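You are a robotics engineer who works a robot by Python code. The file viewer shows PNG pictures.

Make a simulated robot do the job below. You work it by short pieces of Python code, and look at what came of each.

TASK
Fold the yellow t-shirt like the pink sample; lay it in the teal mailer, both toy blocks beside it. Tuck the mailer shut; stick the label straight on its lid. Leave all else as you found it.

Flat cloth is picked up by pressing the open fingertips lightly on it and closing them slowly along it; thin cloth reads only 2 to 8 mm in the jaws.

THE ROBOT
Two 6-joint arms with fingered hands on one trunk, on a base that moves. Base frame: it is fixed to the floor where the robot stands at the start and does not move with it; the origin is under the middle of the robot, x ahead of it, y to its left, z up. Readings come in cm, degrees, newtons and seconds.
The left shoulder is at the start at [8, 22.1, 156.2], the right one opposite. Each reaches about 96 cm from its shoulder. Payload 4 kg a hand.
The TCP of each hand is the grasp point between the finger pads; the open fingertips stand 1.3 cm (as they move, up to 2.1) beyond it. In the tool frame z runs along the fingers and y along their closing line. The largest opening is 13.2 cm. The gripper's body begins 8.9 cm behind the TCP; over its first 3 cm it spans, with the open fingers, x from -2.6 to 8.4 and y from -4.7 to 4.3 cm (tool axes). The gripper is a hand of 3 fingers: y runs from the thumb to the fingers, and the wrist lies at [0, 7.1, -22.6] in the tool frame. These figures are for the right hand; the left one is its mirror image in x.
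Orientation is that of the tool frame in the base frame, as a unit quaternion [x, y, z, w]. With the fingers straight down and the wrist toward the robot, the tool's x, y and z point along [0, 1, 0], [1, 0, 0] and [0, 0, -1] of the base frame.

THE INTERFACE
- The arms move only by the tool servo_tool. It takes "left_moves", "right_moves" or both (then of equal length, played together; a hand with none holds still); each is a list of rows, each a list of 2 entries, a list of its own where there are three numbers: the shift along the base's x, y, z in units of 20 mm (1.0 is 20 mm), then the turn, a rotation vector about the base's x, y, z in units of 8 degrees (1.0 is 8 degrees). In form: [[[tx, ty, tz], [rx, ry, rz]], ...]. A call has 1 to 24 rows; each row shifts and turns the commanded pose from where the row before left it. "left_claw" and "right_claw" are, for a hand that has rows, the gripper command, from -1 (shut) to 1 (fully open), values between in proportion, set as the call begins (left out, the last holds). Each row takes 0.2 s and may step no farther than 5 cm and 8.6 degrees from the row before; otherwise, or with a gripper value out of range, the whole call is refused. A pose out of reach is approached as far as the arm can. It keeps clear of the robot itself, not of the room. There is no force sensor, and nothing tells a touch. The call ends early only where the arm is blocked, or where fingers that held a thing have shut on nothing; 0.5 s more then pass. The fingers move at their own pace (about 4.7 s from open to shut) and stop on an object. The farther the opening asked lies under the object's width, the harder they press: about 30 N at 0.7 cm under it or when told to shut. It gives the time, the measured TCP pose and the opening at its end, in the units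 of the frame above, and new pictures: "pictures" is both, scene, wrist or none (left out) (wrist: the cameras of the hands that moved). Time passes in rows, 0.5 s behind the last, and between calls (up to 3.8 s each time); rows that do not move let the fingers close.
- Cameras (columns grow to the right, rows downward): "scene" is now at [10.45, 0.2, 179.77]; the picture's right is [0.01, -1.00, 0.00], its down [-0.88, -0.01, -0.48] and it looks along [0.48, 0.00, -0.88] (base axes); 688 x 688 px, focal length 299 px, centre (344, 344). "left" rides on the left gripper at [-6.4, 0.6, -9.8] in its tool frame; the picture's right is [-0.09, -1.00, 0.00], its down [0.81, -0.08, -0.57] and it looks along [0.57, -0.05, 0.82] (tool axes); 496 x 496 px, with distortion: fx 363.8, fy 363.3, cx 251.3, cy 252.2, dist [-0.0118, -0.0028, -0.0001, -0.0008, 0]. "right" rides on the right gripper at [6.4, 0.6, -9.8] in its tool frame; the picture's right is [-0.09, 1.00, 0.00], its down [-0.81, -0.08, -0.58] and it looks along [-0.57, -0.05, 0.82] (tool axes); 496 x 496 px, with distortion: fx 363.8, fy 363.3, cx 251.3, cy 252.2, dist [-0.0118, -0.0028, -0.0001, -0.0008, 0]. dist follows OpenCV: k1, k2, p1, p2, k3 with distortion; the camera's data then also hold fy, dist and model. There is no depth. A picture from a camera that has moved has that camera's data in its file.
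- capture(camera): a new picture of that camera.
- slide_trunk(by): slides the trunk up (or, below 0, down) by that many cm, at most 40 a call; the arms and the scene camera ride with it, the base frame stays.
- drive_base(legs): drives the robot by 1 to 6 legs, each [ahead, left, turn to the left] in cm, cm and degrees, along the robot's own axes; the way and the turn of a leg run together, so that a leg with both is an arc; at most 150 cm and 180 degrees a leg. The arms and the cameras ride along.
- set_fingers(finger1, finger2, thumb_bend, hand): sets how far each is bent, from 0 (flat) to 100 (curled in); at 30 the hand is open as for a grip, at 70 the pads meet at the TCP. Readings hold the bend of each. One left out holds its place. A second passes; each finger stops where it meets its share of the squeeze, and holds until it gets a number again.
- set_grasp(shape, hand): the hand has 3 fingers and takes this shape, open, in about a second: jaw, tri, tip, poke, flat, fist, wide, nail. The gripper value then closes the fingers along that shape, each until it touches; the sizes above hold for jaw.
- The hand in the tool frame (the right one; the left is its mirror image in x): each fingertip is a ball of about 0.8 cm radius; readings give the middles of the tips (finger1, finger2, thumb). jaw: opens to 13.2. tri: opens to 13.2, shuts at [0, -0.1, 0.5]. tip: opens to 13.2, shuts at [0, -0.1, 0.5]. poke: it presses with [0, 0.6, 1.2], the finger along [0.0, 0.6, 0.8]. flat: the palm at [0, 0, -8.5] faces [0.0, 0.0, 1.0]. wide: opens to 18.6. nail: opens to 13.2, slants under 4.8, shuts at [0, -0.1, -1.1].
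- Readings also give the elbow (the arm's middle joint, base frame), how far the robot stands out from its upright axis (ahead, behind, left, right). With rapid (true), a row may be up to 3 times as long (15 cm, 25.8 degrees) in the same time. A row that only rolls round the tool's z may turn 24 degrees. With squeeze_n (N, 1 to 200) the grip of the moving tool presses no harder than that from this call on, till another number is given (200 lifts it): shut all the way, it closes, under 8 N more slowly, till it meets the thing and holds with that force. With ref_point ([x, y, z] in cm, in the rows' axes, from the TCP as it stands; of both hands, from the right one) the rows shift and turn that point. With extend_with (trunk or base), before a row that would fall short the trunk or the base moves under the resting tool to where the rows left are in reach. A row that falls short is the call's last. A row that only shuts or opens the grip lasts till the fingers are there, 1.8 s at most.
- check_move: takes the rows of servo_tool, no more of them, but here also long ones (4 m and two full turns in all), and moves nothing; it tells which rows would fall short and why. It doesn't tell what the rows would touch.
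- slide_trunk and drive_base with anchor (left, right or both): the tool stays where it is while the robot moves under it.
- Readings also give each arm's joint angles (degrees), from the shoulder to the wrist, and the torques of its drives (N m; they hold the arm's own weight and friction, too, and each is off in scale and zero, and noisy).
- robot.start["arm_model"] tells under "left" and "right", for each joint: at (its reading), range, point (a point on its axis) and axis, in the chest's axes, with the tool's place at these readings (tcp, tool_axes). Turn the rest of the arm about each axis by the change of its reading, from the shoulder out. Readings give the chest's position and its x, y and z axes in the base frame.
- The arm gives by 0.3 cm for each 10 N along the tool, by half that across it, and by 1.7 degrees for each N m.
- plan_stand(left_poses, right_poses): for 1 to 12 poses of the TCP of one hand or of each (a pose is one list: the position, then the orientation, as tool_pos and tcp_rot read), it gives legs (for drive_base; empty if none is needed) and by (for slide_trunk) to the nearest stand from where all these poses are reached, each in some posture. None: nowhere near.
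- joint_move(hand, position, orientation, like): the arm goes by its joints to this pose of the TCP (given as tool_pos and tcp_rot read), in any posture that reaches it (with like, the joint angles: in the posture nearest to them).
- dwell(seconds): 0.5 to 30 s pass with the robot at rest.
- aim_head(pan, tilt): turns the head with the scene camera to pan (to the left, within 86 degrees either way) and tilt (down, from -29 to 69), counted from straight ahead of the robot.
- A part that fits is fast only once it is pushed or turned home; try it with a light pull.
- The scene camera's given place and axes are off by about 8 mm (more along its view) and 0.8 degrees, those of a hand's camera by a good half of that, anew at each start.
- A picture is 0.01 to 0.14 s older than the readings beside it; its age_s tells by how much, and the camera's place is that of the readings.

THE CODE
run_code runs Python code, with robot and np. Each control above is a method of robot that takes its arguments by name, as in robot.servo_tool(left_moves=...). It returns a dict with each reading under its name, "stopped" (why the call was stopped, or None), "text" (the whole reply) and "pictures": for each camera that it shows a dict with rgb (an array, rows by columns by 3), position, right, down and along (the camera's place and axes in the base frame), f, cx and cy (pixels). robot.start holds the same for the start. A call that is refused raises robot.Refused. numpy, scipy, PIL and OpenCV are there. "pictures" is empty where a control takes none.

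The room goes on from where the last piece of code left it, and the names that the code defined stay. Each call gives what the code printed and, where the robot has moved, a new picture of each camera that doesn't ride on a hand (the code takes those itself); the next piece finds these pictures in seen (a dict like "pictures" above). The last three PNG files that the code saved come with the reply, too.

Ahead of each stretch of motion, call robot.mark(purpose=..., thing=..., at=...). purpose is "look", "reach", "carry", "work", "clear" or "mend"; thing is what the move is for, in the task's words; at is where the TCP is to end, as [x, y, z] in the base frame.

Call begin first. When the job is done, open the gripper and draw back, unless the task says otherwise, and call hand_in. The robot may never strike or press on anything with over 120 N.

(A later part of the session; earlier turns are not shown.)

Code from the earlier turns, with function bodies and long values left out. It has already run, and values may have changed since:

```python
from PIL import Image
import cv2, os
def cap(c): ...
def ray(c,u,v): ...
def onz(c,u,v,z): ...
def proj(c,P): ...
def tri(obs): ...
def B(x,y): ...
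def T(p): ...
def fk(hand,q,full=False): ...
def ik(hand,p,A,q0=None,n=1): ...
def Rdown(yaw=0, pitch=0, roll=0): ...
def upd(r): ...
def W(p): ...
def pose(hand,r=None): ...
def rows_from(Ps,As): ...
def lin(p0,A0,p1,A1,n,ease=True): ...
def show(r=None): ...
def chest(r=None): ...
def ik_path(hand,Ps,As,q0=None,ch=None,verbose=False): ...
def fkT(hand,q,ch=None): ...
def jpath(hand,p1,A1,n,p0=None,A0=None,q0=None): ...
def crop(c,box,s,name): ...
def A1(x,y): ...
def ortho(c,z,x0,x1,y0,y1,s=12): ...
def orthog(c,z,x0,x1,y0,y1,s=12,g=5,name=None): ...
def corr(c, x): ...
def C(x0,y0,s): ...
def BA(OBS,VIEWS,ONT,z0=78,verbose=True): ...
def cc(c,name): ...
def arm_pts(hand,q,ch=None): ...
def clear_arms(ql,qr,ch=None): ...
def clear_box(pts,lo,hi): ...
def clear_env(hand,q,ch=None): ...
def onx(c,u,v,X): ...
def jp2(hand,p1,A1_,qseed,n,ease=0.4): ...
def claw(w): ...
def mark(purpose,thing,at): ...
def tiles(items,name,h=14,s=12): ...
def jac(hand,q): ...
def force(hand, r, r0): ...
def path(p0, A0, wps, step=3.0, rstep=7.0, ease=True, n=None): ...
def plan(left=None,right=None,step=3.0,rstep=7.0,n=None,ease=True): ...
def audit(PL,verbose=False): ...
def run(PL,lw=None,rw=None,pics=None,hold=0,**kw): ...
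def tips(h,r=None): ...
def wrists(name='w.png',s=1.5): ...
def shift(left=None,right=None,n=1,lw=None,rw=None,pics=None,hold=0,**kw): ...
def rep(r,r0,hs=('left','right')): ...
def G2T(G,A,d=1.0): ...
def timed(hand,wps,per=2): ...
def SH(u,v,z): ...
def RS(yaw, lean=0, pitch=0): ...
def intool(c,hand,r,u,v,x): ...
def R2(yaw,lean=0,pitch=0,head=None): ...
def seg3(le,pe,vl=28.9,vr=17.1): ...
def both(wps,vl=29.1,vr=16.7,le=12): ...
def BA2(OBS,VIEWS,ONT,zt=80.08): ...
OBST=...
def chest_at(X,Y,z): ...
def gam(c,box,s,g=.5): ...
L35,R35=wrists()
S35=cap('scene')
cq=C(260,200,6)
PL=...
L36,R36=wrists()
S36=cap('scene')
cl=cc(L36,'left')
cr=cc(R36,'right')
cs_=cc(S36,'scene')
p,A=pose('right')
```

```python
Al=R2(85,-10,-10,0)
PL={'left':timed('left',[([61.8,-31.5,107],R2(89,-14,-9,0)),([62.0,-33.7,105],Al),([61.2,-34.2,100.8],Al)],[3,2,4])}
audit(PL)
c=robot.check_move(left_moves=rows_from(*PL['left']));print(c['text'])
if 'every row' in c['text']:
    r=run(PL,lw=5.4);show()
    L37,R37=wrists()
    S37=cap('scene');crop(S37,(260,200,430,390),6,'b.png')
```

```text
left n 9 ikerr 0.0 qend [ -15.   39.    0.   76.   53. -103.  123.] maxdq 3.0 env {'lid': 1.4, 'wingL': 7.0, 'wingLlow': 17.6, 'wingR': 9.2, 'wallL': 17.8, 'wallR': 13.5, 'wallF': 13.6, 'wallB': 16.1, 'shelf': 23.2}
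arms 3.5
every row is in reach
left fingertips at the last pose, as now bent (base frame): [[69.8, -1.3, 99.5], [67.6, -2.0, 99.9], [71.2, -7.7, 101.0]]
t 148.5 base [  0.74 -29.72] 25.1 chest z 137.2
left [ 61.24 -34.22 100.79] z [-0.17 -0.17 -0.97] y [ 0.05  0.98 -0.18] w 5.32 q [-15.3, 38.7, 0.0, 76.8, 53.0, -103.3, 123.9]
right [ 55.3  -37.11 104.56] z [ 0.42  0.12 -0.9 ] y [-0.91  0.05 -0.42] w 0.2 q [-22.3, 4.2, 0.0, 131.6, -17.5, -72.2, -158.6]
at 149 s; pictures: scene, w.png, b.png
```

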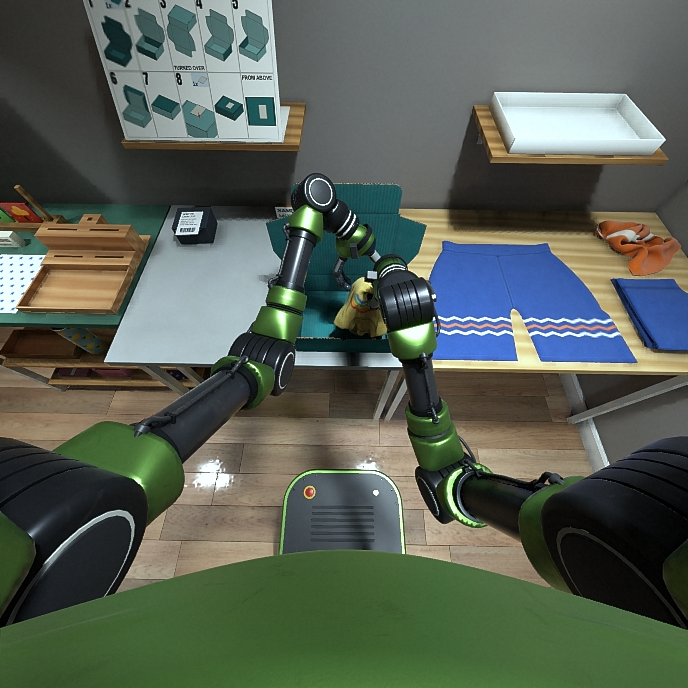

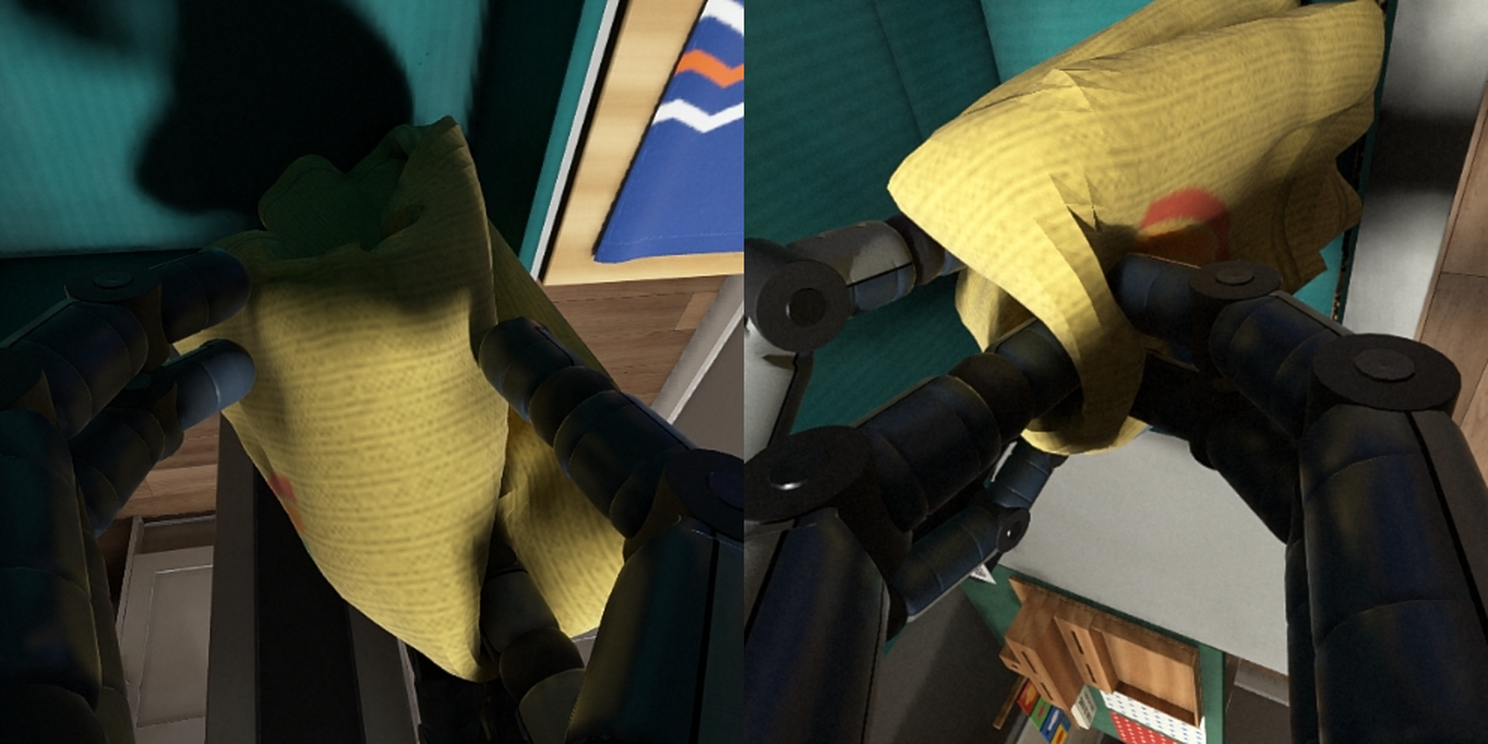

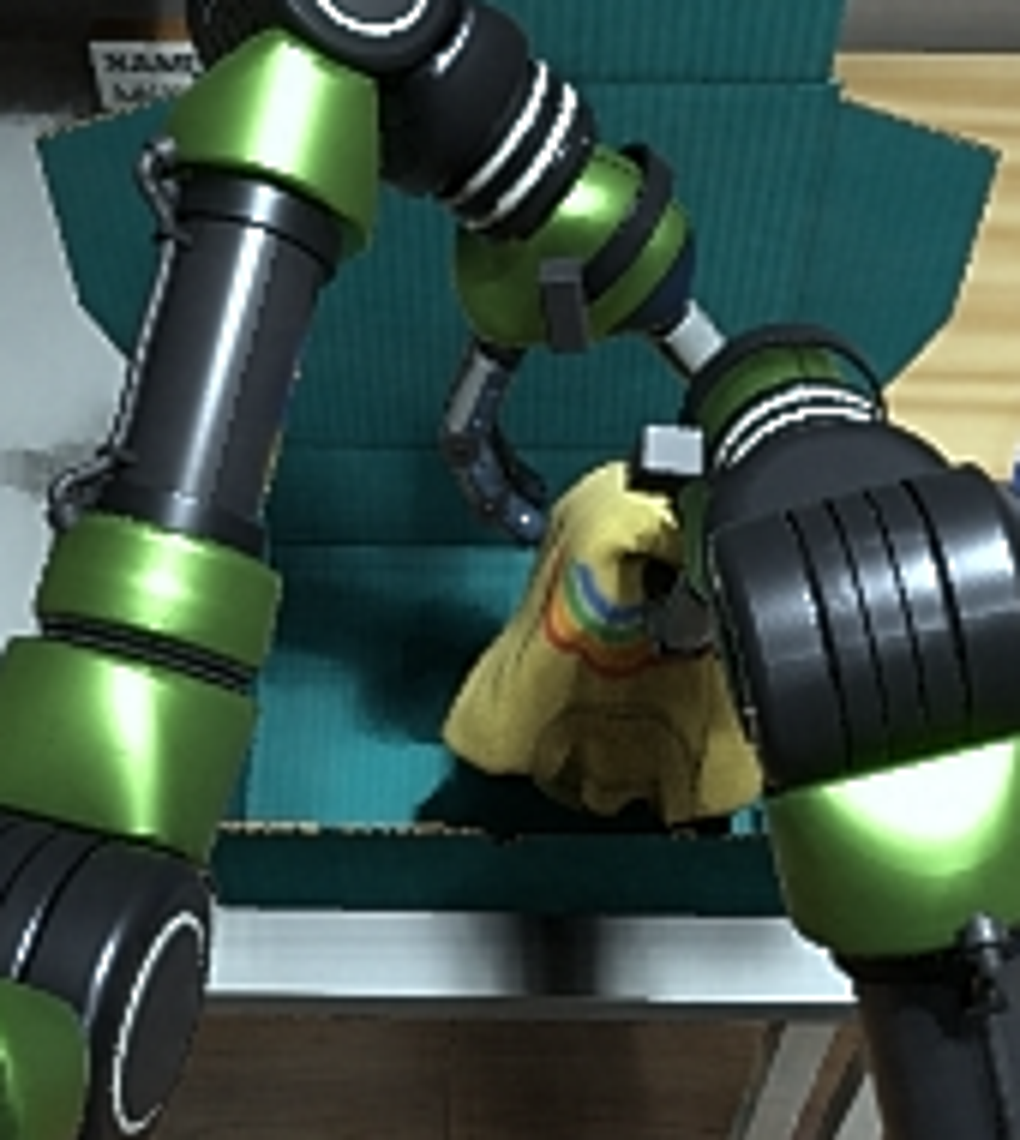

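```python
r=shift(left=[0,0.8,0],n=4,lw=0,hold=6,squeeze_n=14);print(r['left_gripper_width'],r['left_bend'])
PL={'left':timed('left',[([60.8,-31.3,102.3],R2(90,-12,2,10)),([58.8,-29.5,103.7],R2(90,-14,14,25)),([56.2,-28.7,104.4],R2(90,-16,24,38))],[3,3,4]),
    'right':timed('right',[([55.3,-37.1,104.5],R2(180,14,20,-3))],[10])}
audit(PL)
c=robot.check_move(left_moves=rows_from(*PL['left']),right_moves=rows_from(*PL['right']));print(c['text'])
if 'every row' in c['text'] and r['left_gripper_width']>=0:
    r=run(PL);show()
L38,R38=wrists()
S38=cap('scene');crop(S38,(260,200,430,390),6,'b.png')
```

```text
0.0 [70.0, 71.0, 70.0]
left n 10 ikerr 0.0 qend [-25.  10.   0. 125.  10. -77. 143.] maxdq 8.0 env {'lid': 2.1, 'wingL': 10.5, 'wingLlow': 17.7, 'wingR': 9.9, 'wallL': 18.2, 'wallR': 14.0, 'wallF': 13.6, 'wallB': 16.0, 'shelf': 23.9}
right n 10 ikerr 0.0 qend [ -18.    6.    0.  130.   -8.  -76. -159.] maxdq 1.0 env {'lid': 15.8, 'wingL': 25.7, 'wingLlow': 27.3, 'wingR': 16.5, 'wallL': 24.2, 'wallR': 15.5, 'wallF': 14.7, 'wallB': 22.9, 'shelf': 41.9}
arms 2.2
every row is in reach
left fingertips at the last pose, as now bent (base frame): [[63.3, -0.2, 104.1], [62.3, -2.2, 103.3], [63.9, -2.0, 104.2]]
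right fingertips at the last pose, as now bent (base frame): [[65.7, -10.9, 103.4], [64.7, -8.8, 103.9], [66.7, -9.3, 104.4]]
t 154.6 base [  0.74 -29.72] 25.1 chest z 137.2
left [ 56.18 -28.64 104.45] z [ 0.48  0.03 -0.88] y [-0.5   0.83 -0.25] w 0.0 q [-25.0, 9.6, 0.0, 125.9, 10.1, -76.9, 143.3]
right [ 55.29 -37.1  104.45] z [ 0.35  0.22 -0.91] y [-0.94  0.05 -0.35] w 0.2 q [-17.8, 5.9, 0.0, 130.9, -7.9, -75.5, -159.4]
at 156 s; pictures: scene, w.png, b.png
```

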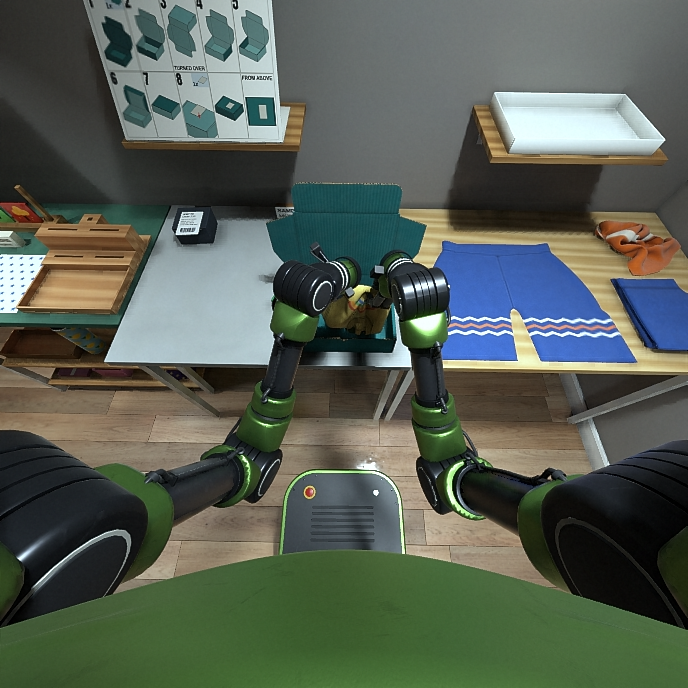

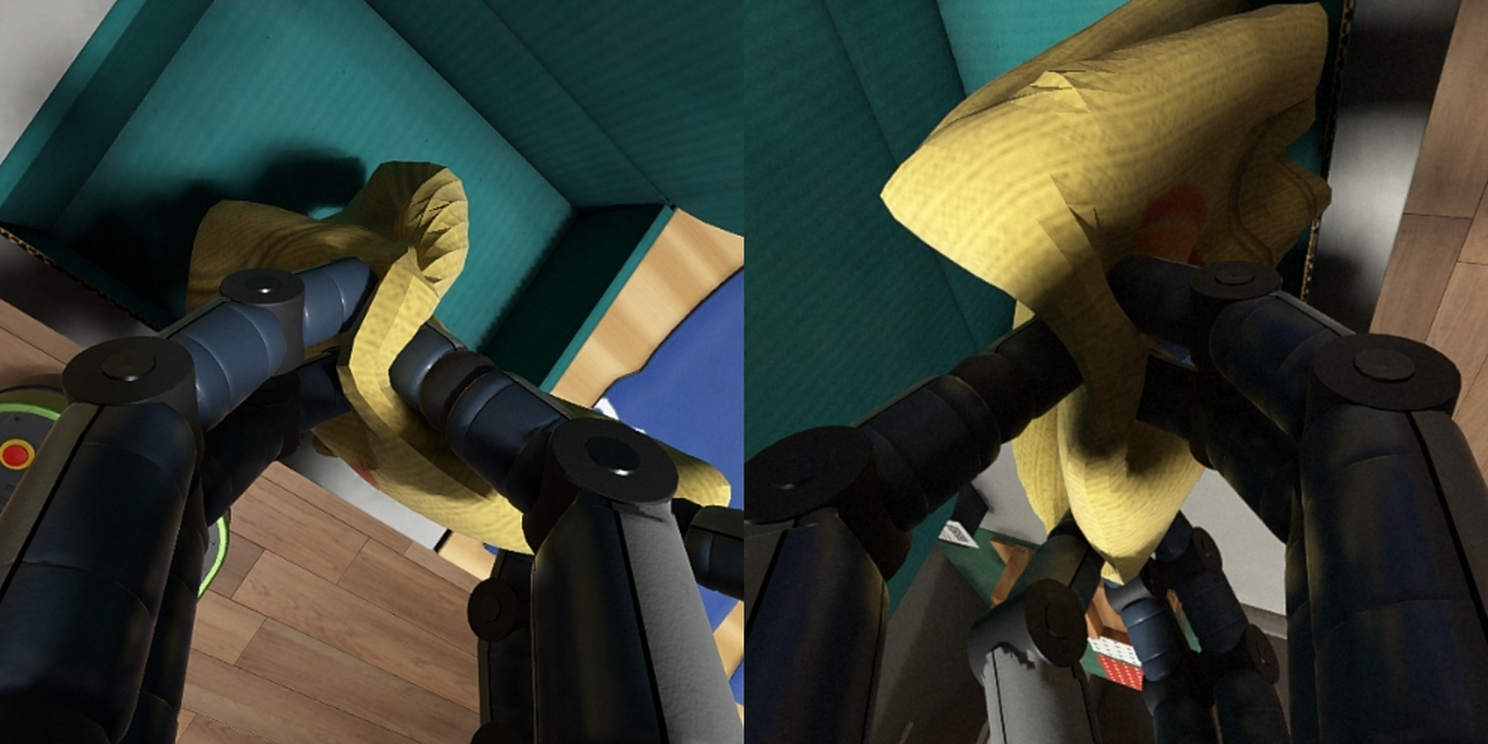

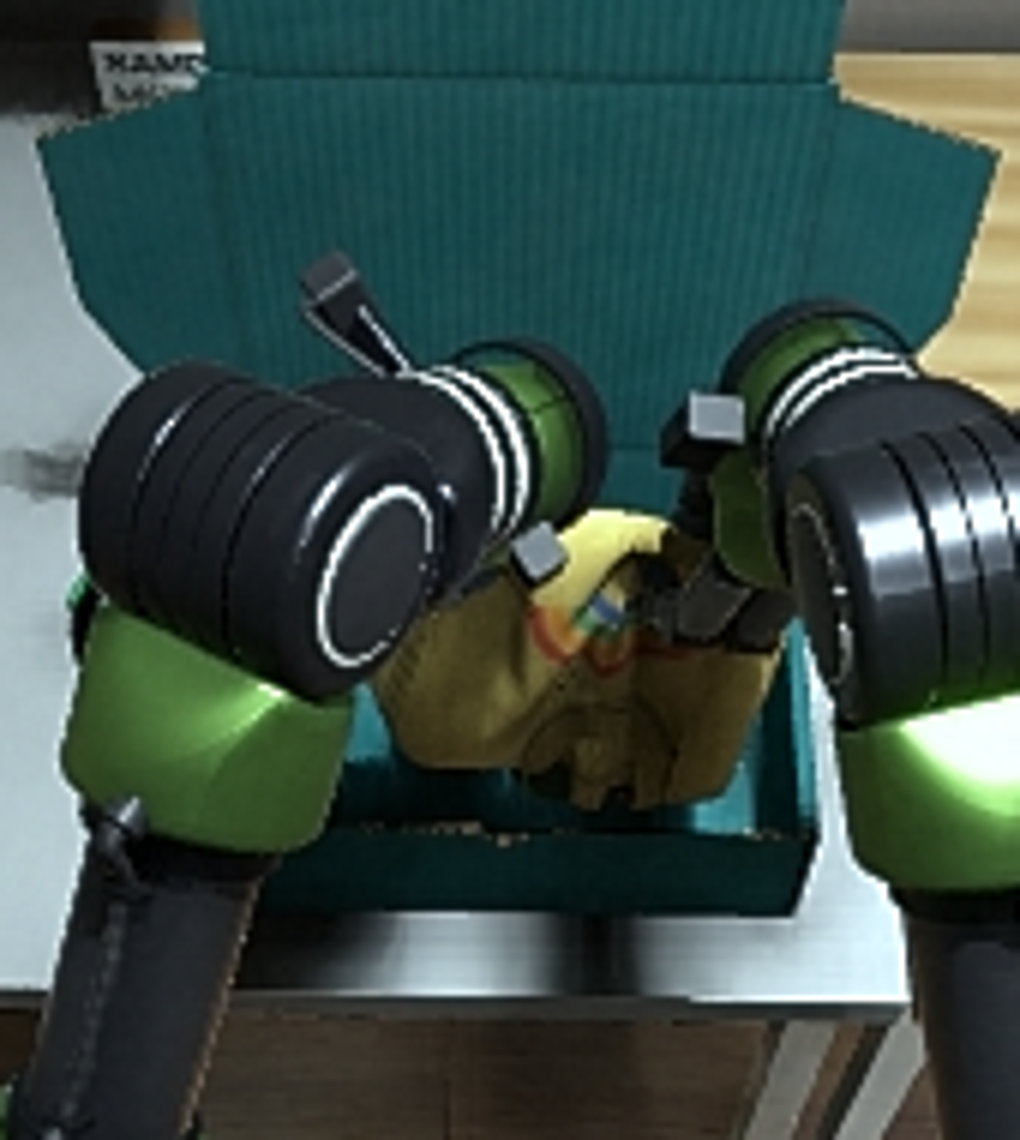

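```python
def overlay(c,name,lines,s=2.4,g=.55):
    im=gam(c,(0,0,c['rgb'].shape[1],c['rgb'].shape[0]),s,g).copy();c2=cc(c,name)
    for pts,col in lines:
        uv=(proj(c2,np.array([W(p) for p in pts]))+.5)*s
        for a,b in zip(uv[:-1],uv[1:]): cv2.line(im,tuple(a.astype(int)),tuple(b.astype(int)),col,1)
        for a in uv: cv2.circle(im,tuple(a.astype(int)),3,col,-1)
    return im
ln=[([[56.5,y,z] for z in (104,100,96,92,88,85)],col) for y,col in ((-26,(255,0,0)),(-33,(0,0,255)),(-41,(255,0,255)))]
Image.fromarray(overlay(L38,'left',ln)).save('a.png')
Image.fromarray(overlay(R38,'right',ln)).save('b.png')
print(T(L38['position']),T(R38['position']))
```

```text
[ 55.75 -24.88 115.47] [ 51.47 -45.41 111.73]
at 156 s; pictures: a.png, b.png
```

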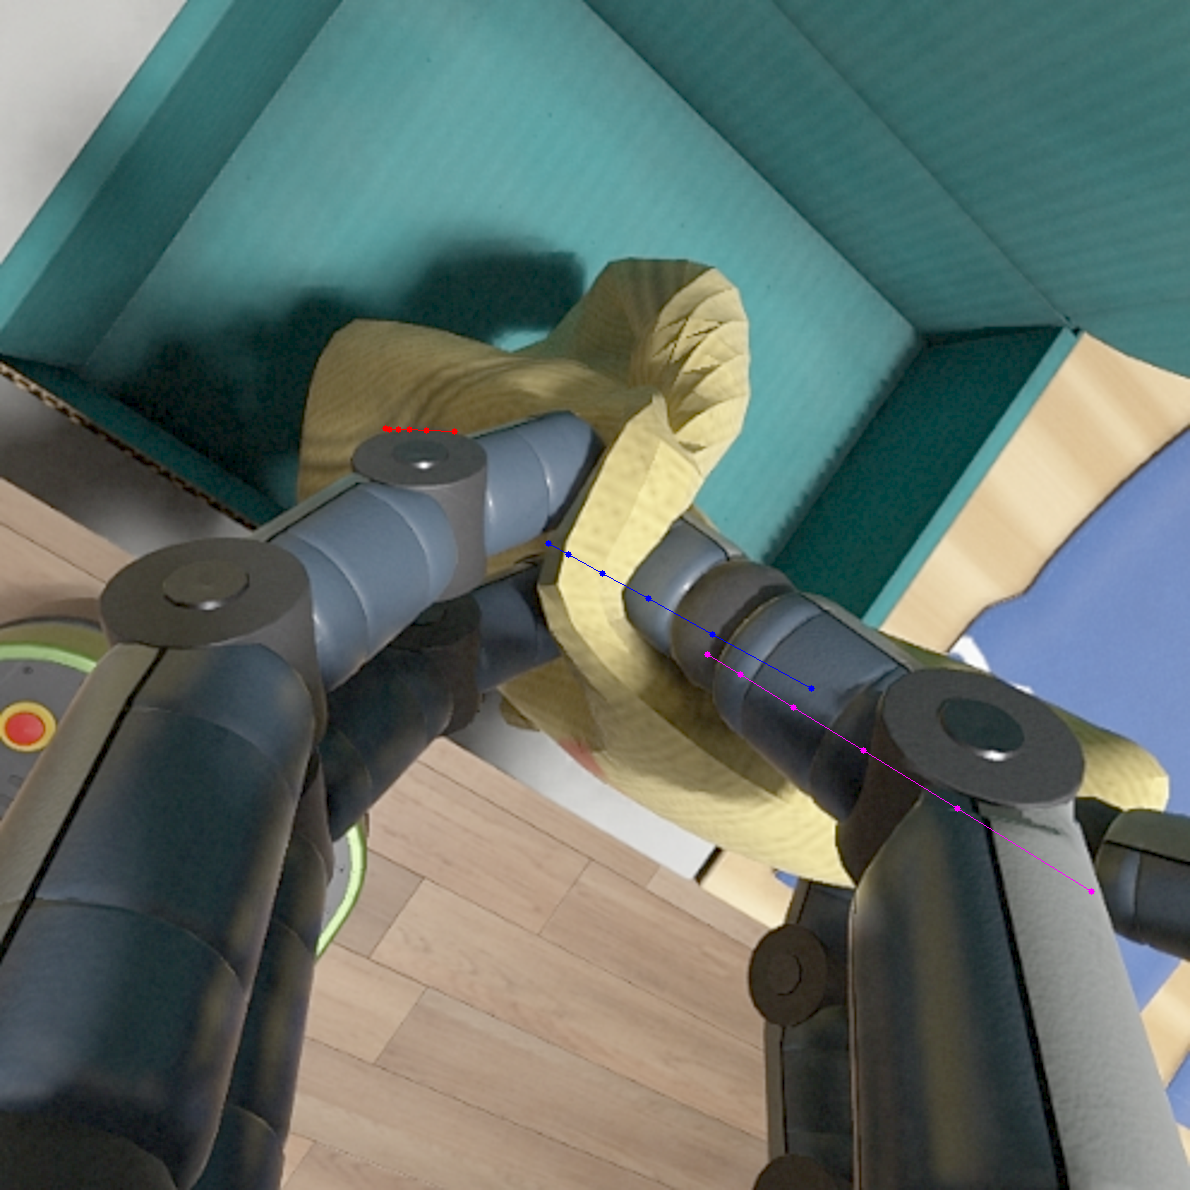

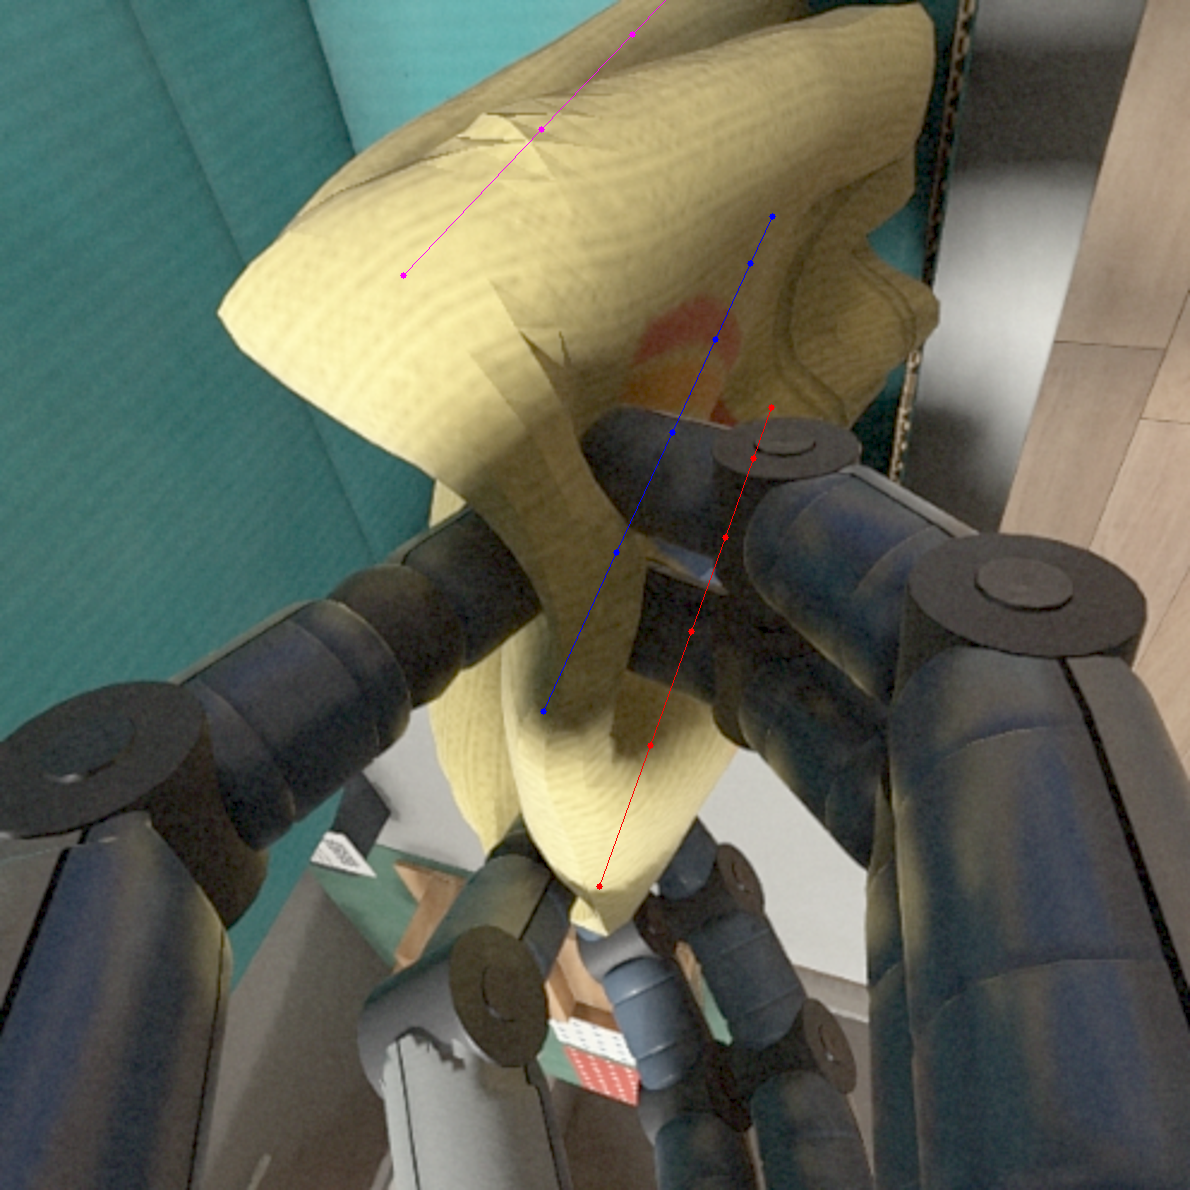

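```python
print(OBST)
show()
L,R=wrists()
S=cap('scene')
from PIL import Image
Image.fromarray(S['rgb']).resize((1376,1376),Image.LANCZOS).save('s.png')
```

```text
{'lid': ([74, -43.6, 88], [75, -17, 118.2]), 'wingL': ([74, -17, 95], [75, -9.6, 108.5]), 'wingLlow': ([74, -17, 89], [75, -12, 95]), 'wingR': ([74, -51.4, 91], [75, -43, 108.5]), 'wallL': ([51.7, -16.8, 80], [75, -15.6, 88.3]), 'wallR': ([51.5, -44.4, 80], [75, -43.1, 88.3]), 'wallF': ([51.5, -44.4, 80], [52.2, -15.6, 88.3]), 'wallB': ([74, -44.4, 80], [75, -15.6, 88.3]), 'shelf': ([95, -18, 112], [120, 32, 145])}
t 154.6 base [  0.74 -29.72] 25.1 chest z 137.2
left [ 56.18 -28.64 104.45] z [ 0.48  0.03 -0.88] y [-0.5   0.83 -0.25] w 0.0 q [-25.0, 9.6, 0.0, 125.9, 10.1, -76.9, 143.3]
right [ 55.29 -37.1  104.45] z [ 0.35  0.22 -0.91] y [-0.94  0.05 -0.35] w 0.2 q [-17.8, 5.9, 0.0, 130.9, -7.9, -75.5, -159.4]
at 156 s; pictures: w.png, s.png
```

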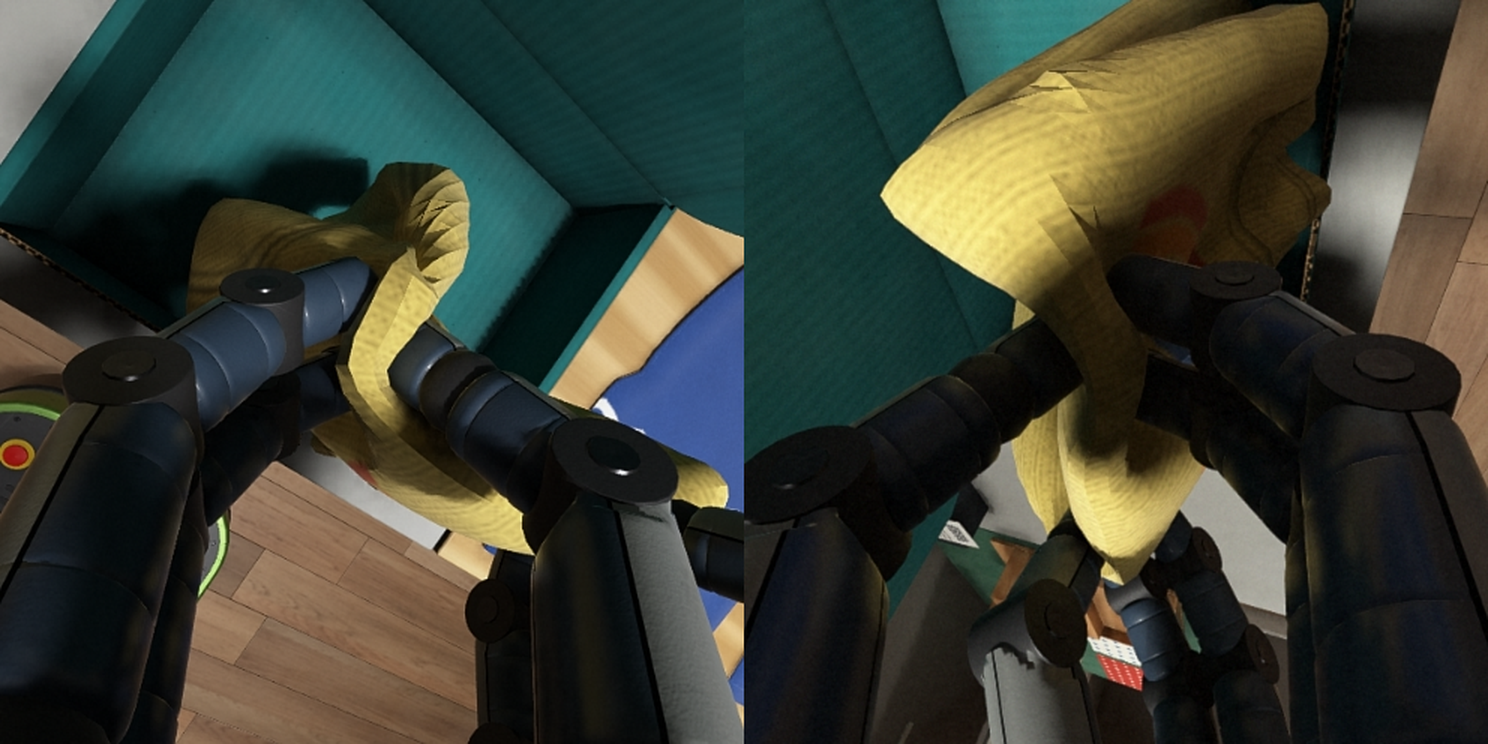

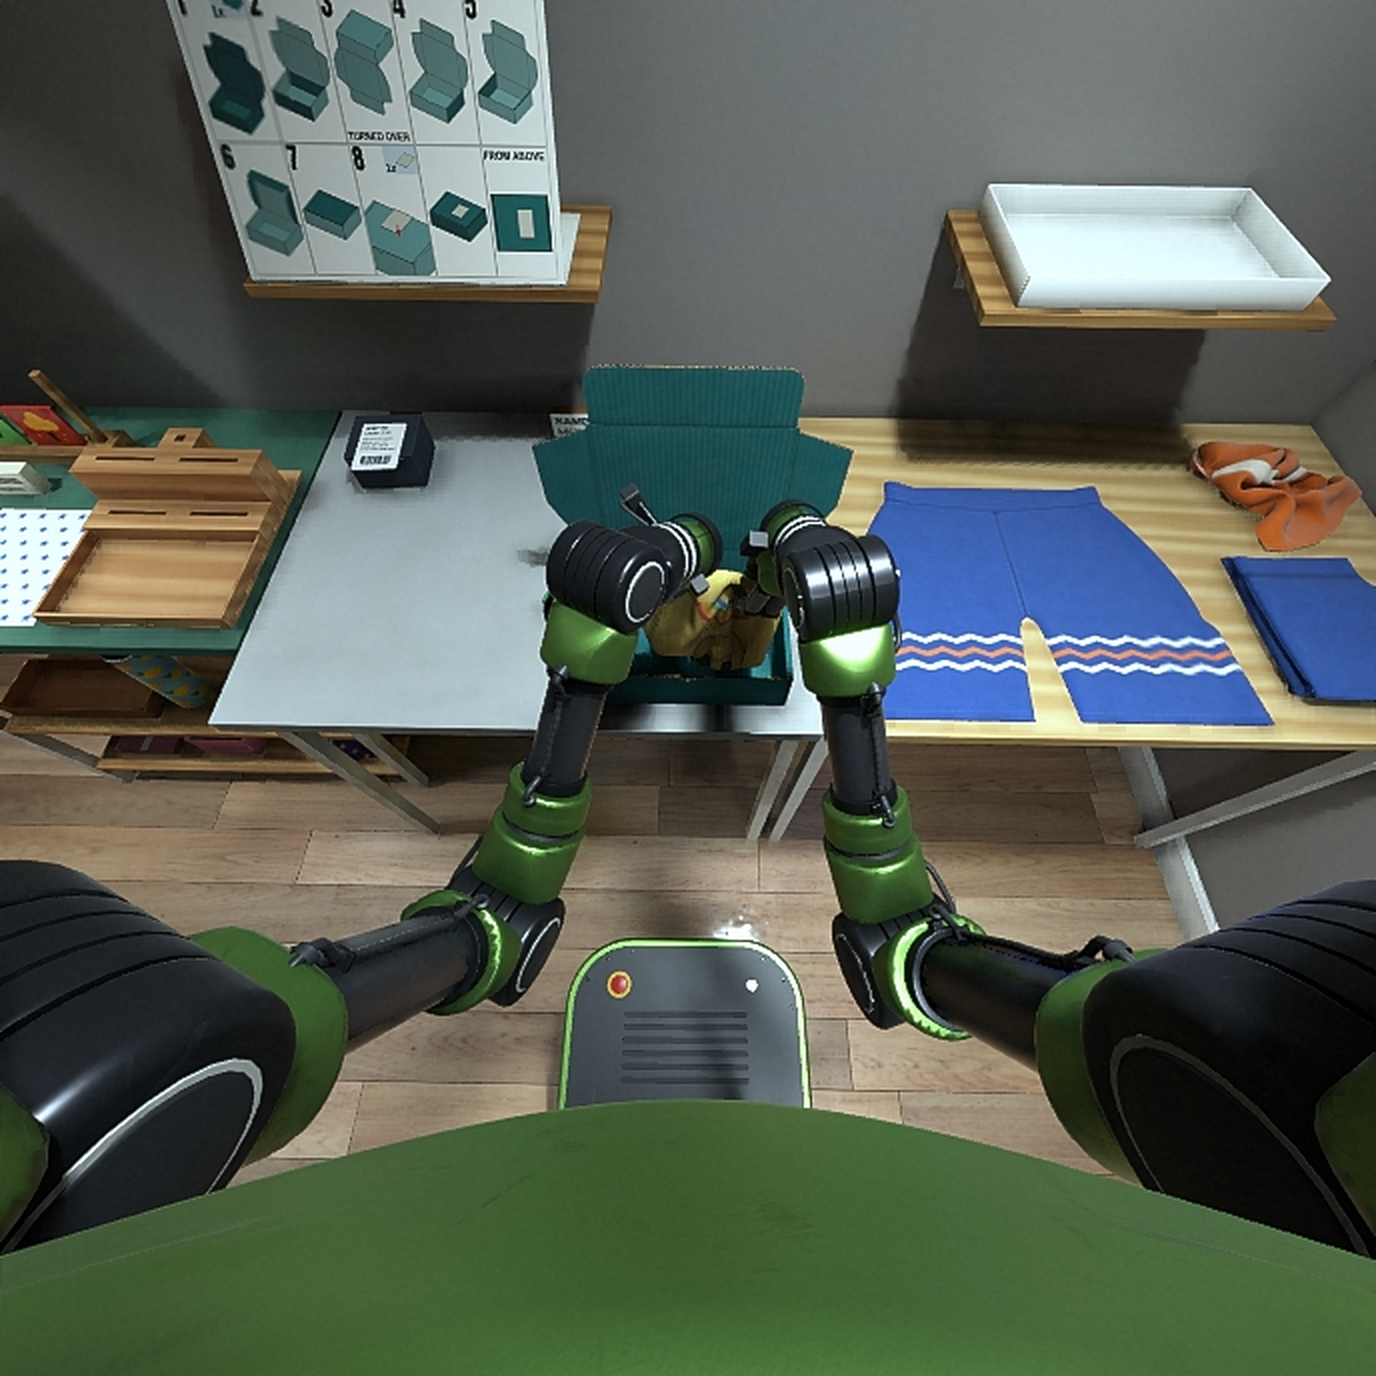

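```python
Image.fromarray(gam(S,(290,260,420,365),10,.6)).save('s.png')
Image.fromarray(gam(L,(80,60,496,400),3.2,.6)).save('l.png')
Image.fromarray(gam(R,(60,0,440,420),3.0,.55)).save('r.png')
print(tips('left'),tips('right'))
```

```text
[[ 57.12 -27.39 104.21]
 [ 55.34 -28.94 103.3 ]
 [ 56.82 -29.29 104.24]] [[ 54.56 -38.13 103.32]
 [ 54.48 -35.81 104.01]
 [ 56.27 -37.06 104.3 ]]
at 156 s; pictures: s.png, l.png, r.png
```

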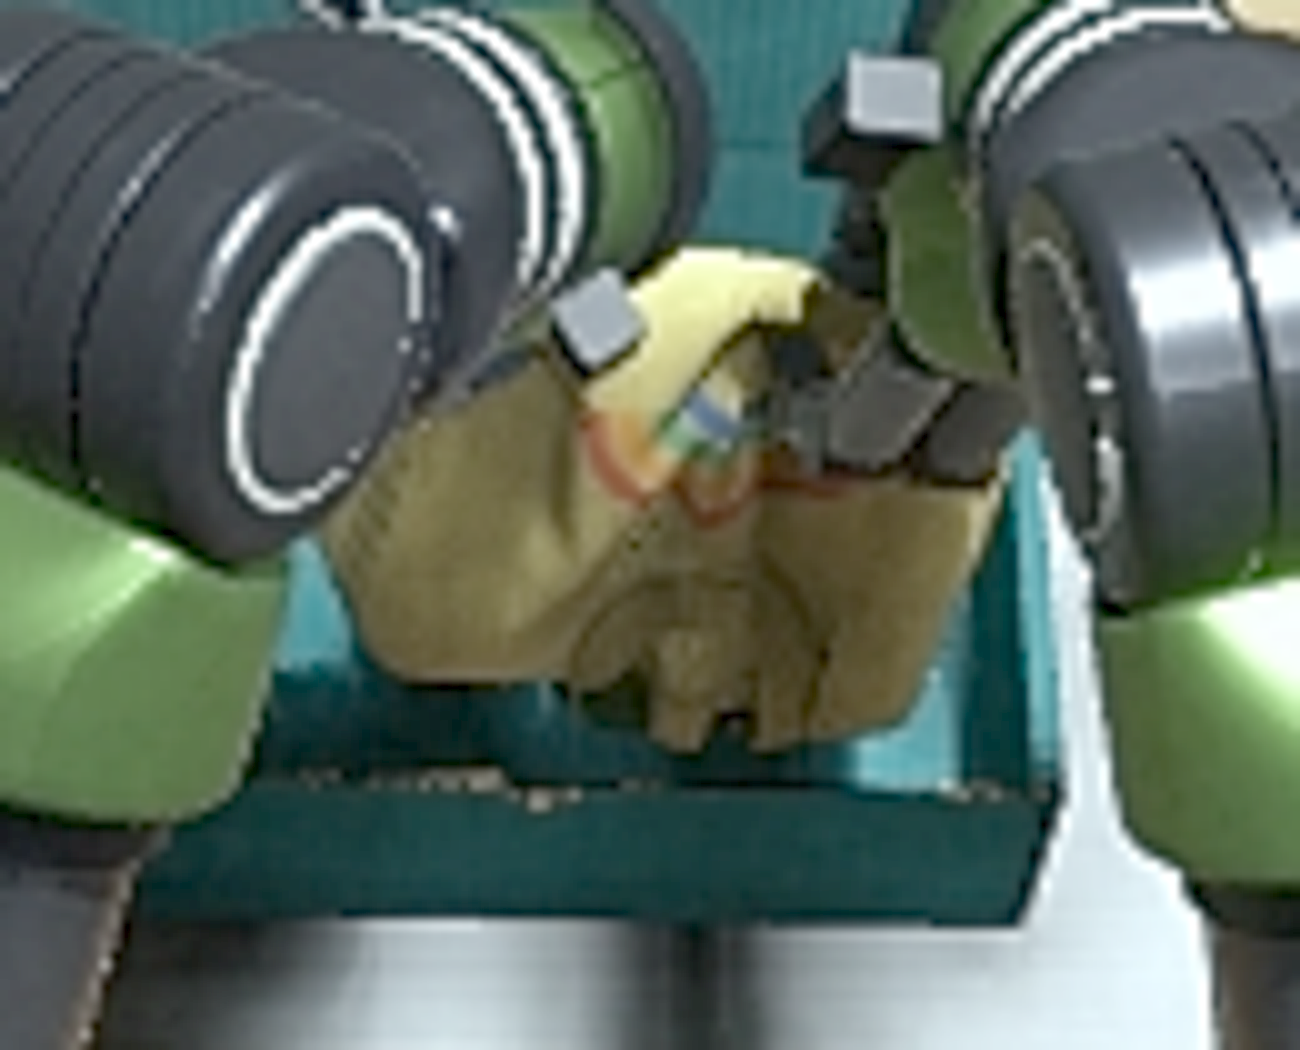

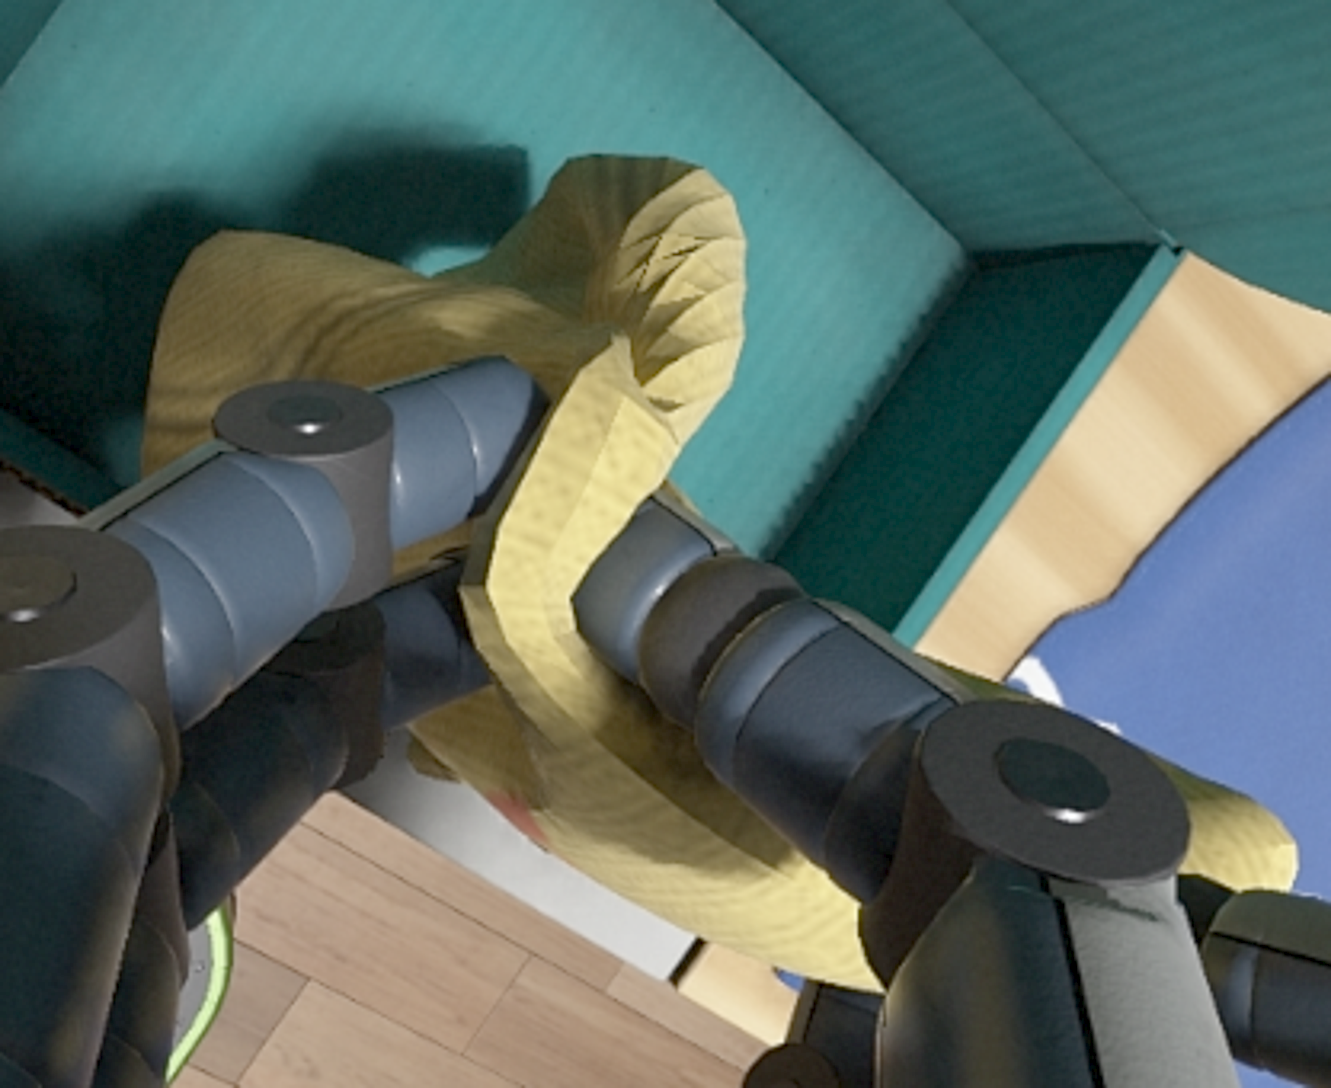

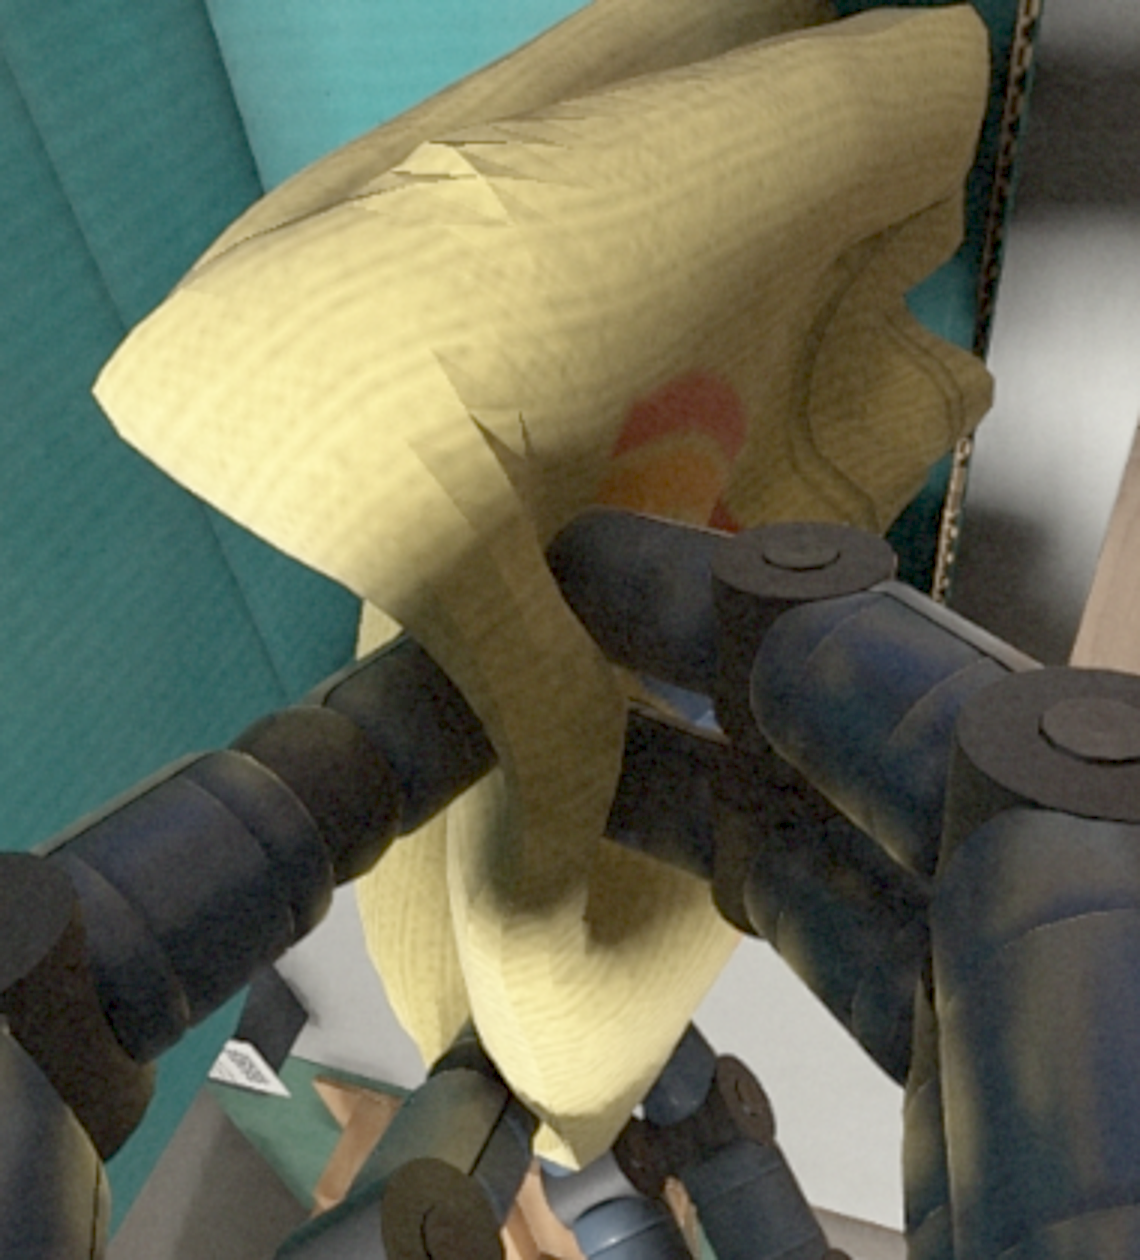

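```python
def best_left(p,pr,Ar,yaws=(125,135,145,155,165,175),leans=(-10,-15,-20,-25,-30),pitches=(15,20,25,30,35)):
    qr,_=ik_path('right',[np.array(pr,float)],[Ar]);qr=qr[0]
    for yw in yaws:
        out=[]
        for ln in leans:
            for pt in pitches:
                A=R2(yw,ln,pt,0)
                q,e=ik_path('left',[np.array(p,float)],[A]);q=q[0]
                if e[0]>.05: continue
                env=clear_env('left',q)
                out.append((round(clear_arms(q,qr),1),ln,pt,q.round().tolist(),min(env.values())))
        out=[o for o in out if abs(o[3][6])<169]
        out.sort(key=lambda o:-min(o[0],3)+0.02*abs(o[1]))
        print(yw,out[:2])
print('hang');best_left((46,-27.3,106),(46,-37.1,106),R2(180,14,20,-3))
print('end');best_left((70.5,-27.3,83.3),(70.3,-37,83.3),R2(180,5,25,-1))
```

```text
hang
125 [(np.float64(6.0), -10, 15, [-19.0, 4.0, 0.0, 139.0, 26.0, -91.0, 154.0], 16.7), (np.float64(6.0), -10, 20, [-20.0, 1.0, 0.0, 141.0, 25.0, -86.0, 151.0], 16.7)]
135 [(np.float64(6.0), -10, 15, [-21.0, 3.0, 0.0, 140.0, 19.0, -88.0, 163.0], 16.7), (np.float64(6.0), -10, 20, [-22.0, -0.0, 0.0, 142.0, 17.0, -82.0, 160.0], 16.7)]
145 [(np.float64(6.0), -10, 25, [-26.0, -4.0, 0.0, 144.0, 6.0, -73.0, 168.0], 16.7), (np.float64(6.1), -10, 30, [-28.0, -8.0, 0.0, 145.0, 4.0, -66.0, 167.0], 16.7)]
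155 [(np.float64(6.2), -25, 35, [-18.0, -16.0, 0.0, 144.0, 22.0, -48.0, 166.0], 16.7), (np.float64(6.2), -30, 30, [-13.0, -14.0, 0.0, 143.0, 32.0, -54.0, 166.0], 16.7)]
165 []
175 []
end
125 [(np.float64(4.3), -10, 15, [-10.0, 25.0, 0.0, 68.0, 43.0, -52.0, 117.0], -1.2), (np.float64(4.2), -10, 20, [-11.0, 22.0, 0.0, 71.0, 45.0, -49.0, 113.0], -0.3)]
135 [(np.float64(4.3), -10, 15, [-11.0, 24.0, 0.0, 70.0, 38.0, -47.0, 129.0], -0.5), (np.float64(4.2), -10, 20, [-12.0, 21.0, 0.0, 72.0, 40.0, -43.0, 125.0], 0.4)]
145 [(np.float64(4.3), -10, 15, [-13.0, 23.0, 0.0, 71.0, 30.0, -42.0, 143.0], 0.4), (np.float64(4.2), -10, 20, [-13.0, 20.0, 0.0, 73.0, 32.0, -37.0, 140.0], 1.2)]
155 [(np.float64(4.3), -10, 15, [-14.0, 22.0, 0.0, 72.0, 19.0, -39.0, 160.0], 0.4), (np.float64(4.2), -10, 20, [-14.0, 19.0, 0.0, 74.0, 20.0, -34.0, 157.0], 0.9)]
165 [(np.float64(5.2), -15, 25, [-14.0, 16.0, 0.0, 76.0, 19.0, -25.0, 167.0], 1.1), (np.float64(5.2), -15, 30, [-14.0, 14.0, 0.0, 76.0, 23.0, -19.0, 162.0], 0.8)]
175 [(np.float64(6.1), -20, 35, [-14.0, 12.0, 0.0, 76.0, 25.0, -11.0, 168.0], -1.0), (np.float64(6.1), -25, 30, [-11.0, 14.0, 0.0, 75.0, 38.0, -18.0, 159.0], -1.6)]
at 156 s; pictures: none, as the robot has not moved
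```

```python
AL1=R2(143,-13,27,0);AR1=R2(180,12,24,-2)
pl,Al=pose('left');pr,Ar=pose('right')
PL={'left':timed('left',[((53,-26.5,108.3),R2(135,-14,27,0)),((47.3,-23.6,107.5),AL1)],[4,4]),
    'right':timed('right',[((52.6,-35.8,108.3),R2(180,13,22,-2.5)),((47,-33.3,107.5),AR1)],[4,4])}
Q=audit(PL)
print(Q['left'].round()[::2]);print(Q['right'].round()[::2])
print([round(np.linalg.norm(a-b),1) for a,b in zip(PL['left'][0],PL['right'][0])])
r=robot.check_move(left_moves=rows_from(*PL['left']),right_moves=rows_from(*PL['right']));print(r['text'][:600])
```

```text
left n 8 ikerr 0.0 qend [-15.  -5.   0. 146.  21. -74. 159.] maxdq 4.0 env {'lid': 16.0, 'wingL': 19.0, 'wingLlow': 21.5, 'wingR': 20.3, 'wallL': 18.2, 'wallR': 19.9, 'wallF': 14.8, 'wallB': 22.2, 'shelf': 37.6}
right n 8 ikerr 0.0 qend [ -32.    0.    0.  143.  -22.  -81. -154.] maxdq 3.0 env {'lid': 15.8, 'wingL': 25.7, 'wingLlow': 27.2, 'wingR': 16.5, 'wallL': 23.9, 'wallR': 15.4, 'wallF': 14.6, 'wallB': 22.9, 'shelf': 41.9}
arms 2.2
[[-25.  10.   0. 125.  10. -77. 143.]
 [-20.   9.   0. 131.  18. -78. 148.]
 [-15.   6.   0. 135.  26. -76. 152.]
 [-15.   2.   0. 140.  23. -76. 156.]
 [-15.  -5.   0. 146.  21. -74. 159.]]
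[[ -18.    6.    0.  130.   -8.  -75. -159.]
 [ -19.    8.    0.  134.   -9.  -80. -159.]
 [ -22.    7.    0.  137.  -12.  -82. -159.]
 [ -26.    4.    0.  140.  -16.  -82. -157.]
 [ -32.    0.    0.  143.  -22.  -81. -154.]]
[np.float64(8.5), np.float64(8.7), np.float64(8.9), np.float64(9.1), np.float64(9.3), np.float64(9.5), np.float64(9.6), np.float64(9.7), np.float64(9.7)]
every row is in reach
left fingertips at the last pose, as now bent (base frame): [[52.9, 0.4, 106.7], [52.4, -2.0, 106.5], [53.7, -1.1, 107.4]]
right fingertips at the last pose, as now bent (base frame): [[56.6, -11.1, 106.4], [55.6, -9.0, 106.9], [57.6, -9.4, 107.5]]
at 156 s; pictures: scene
```

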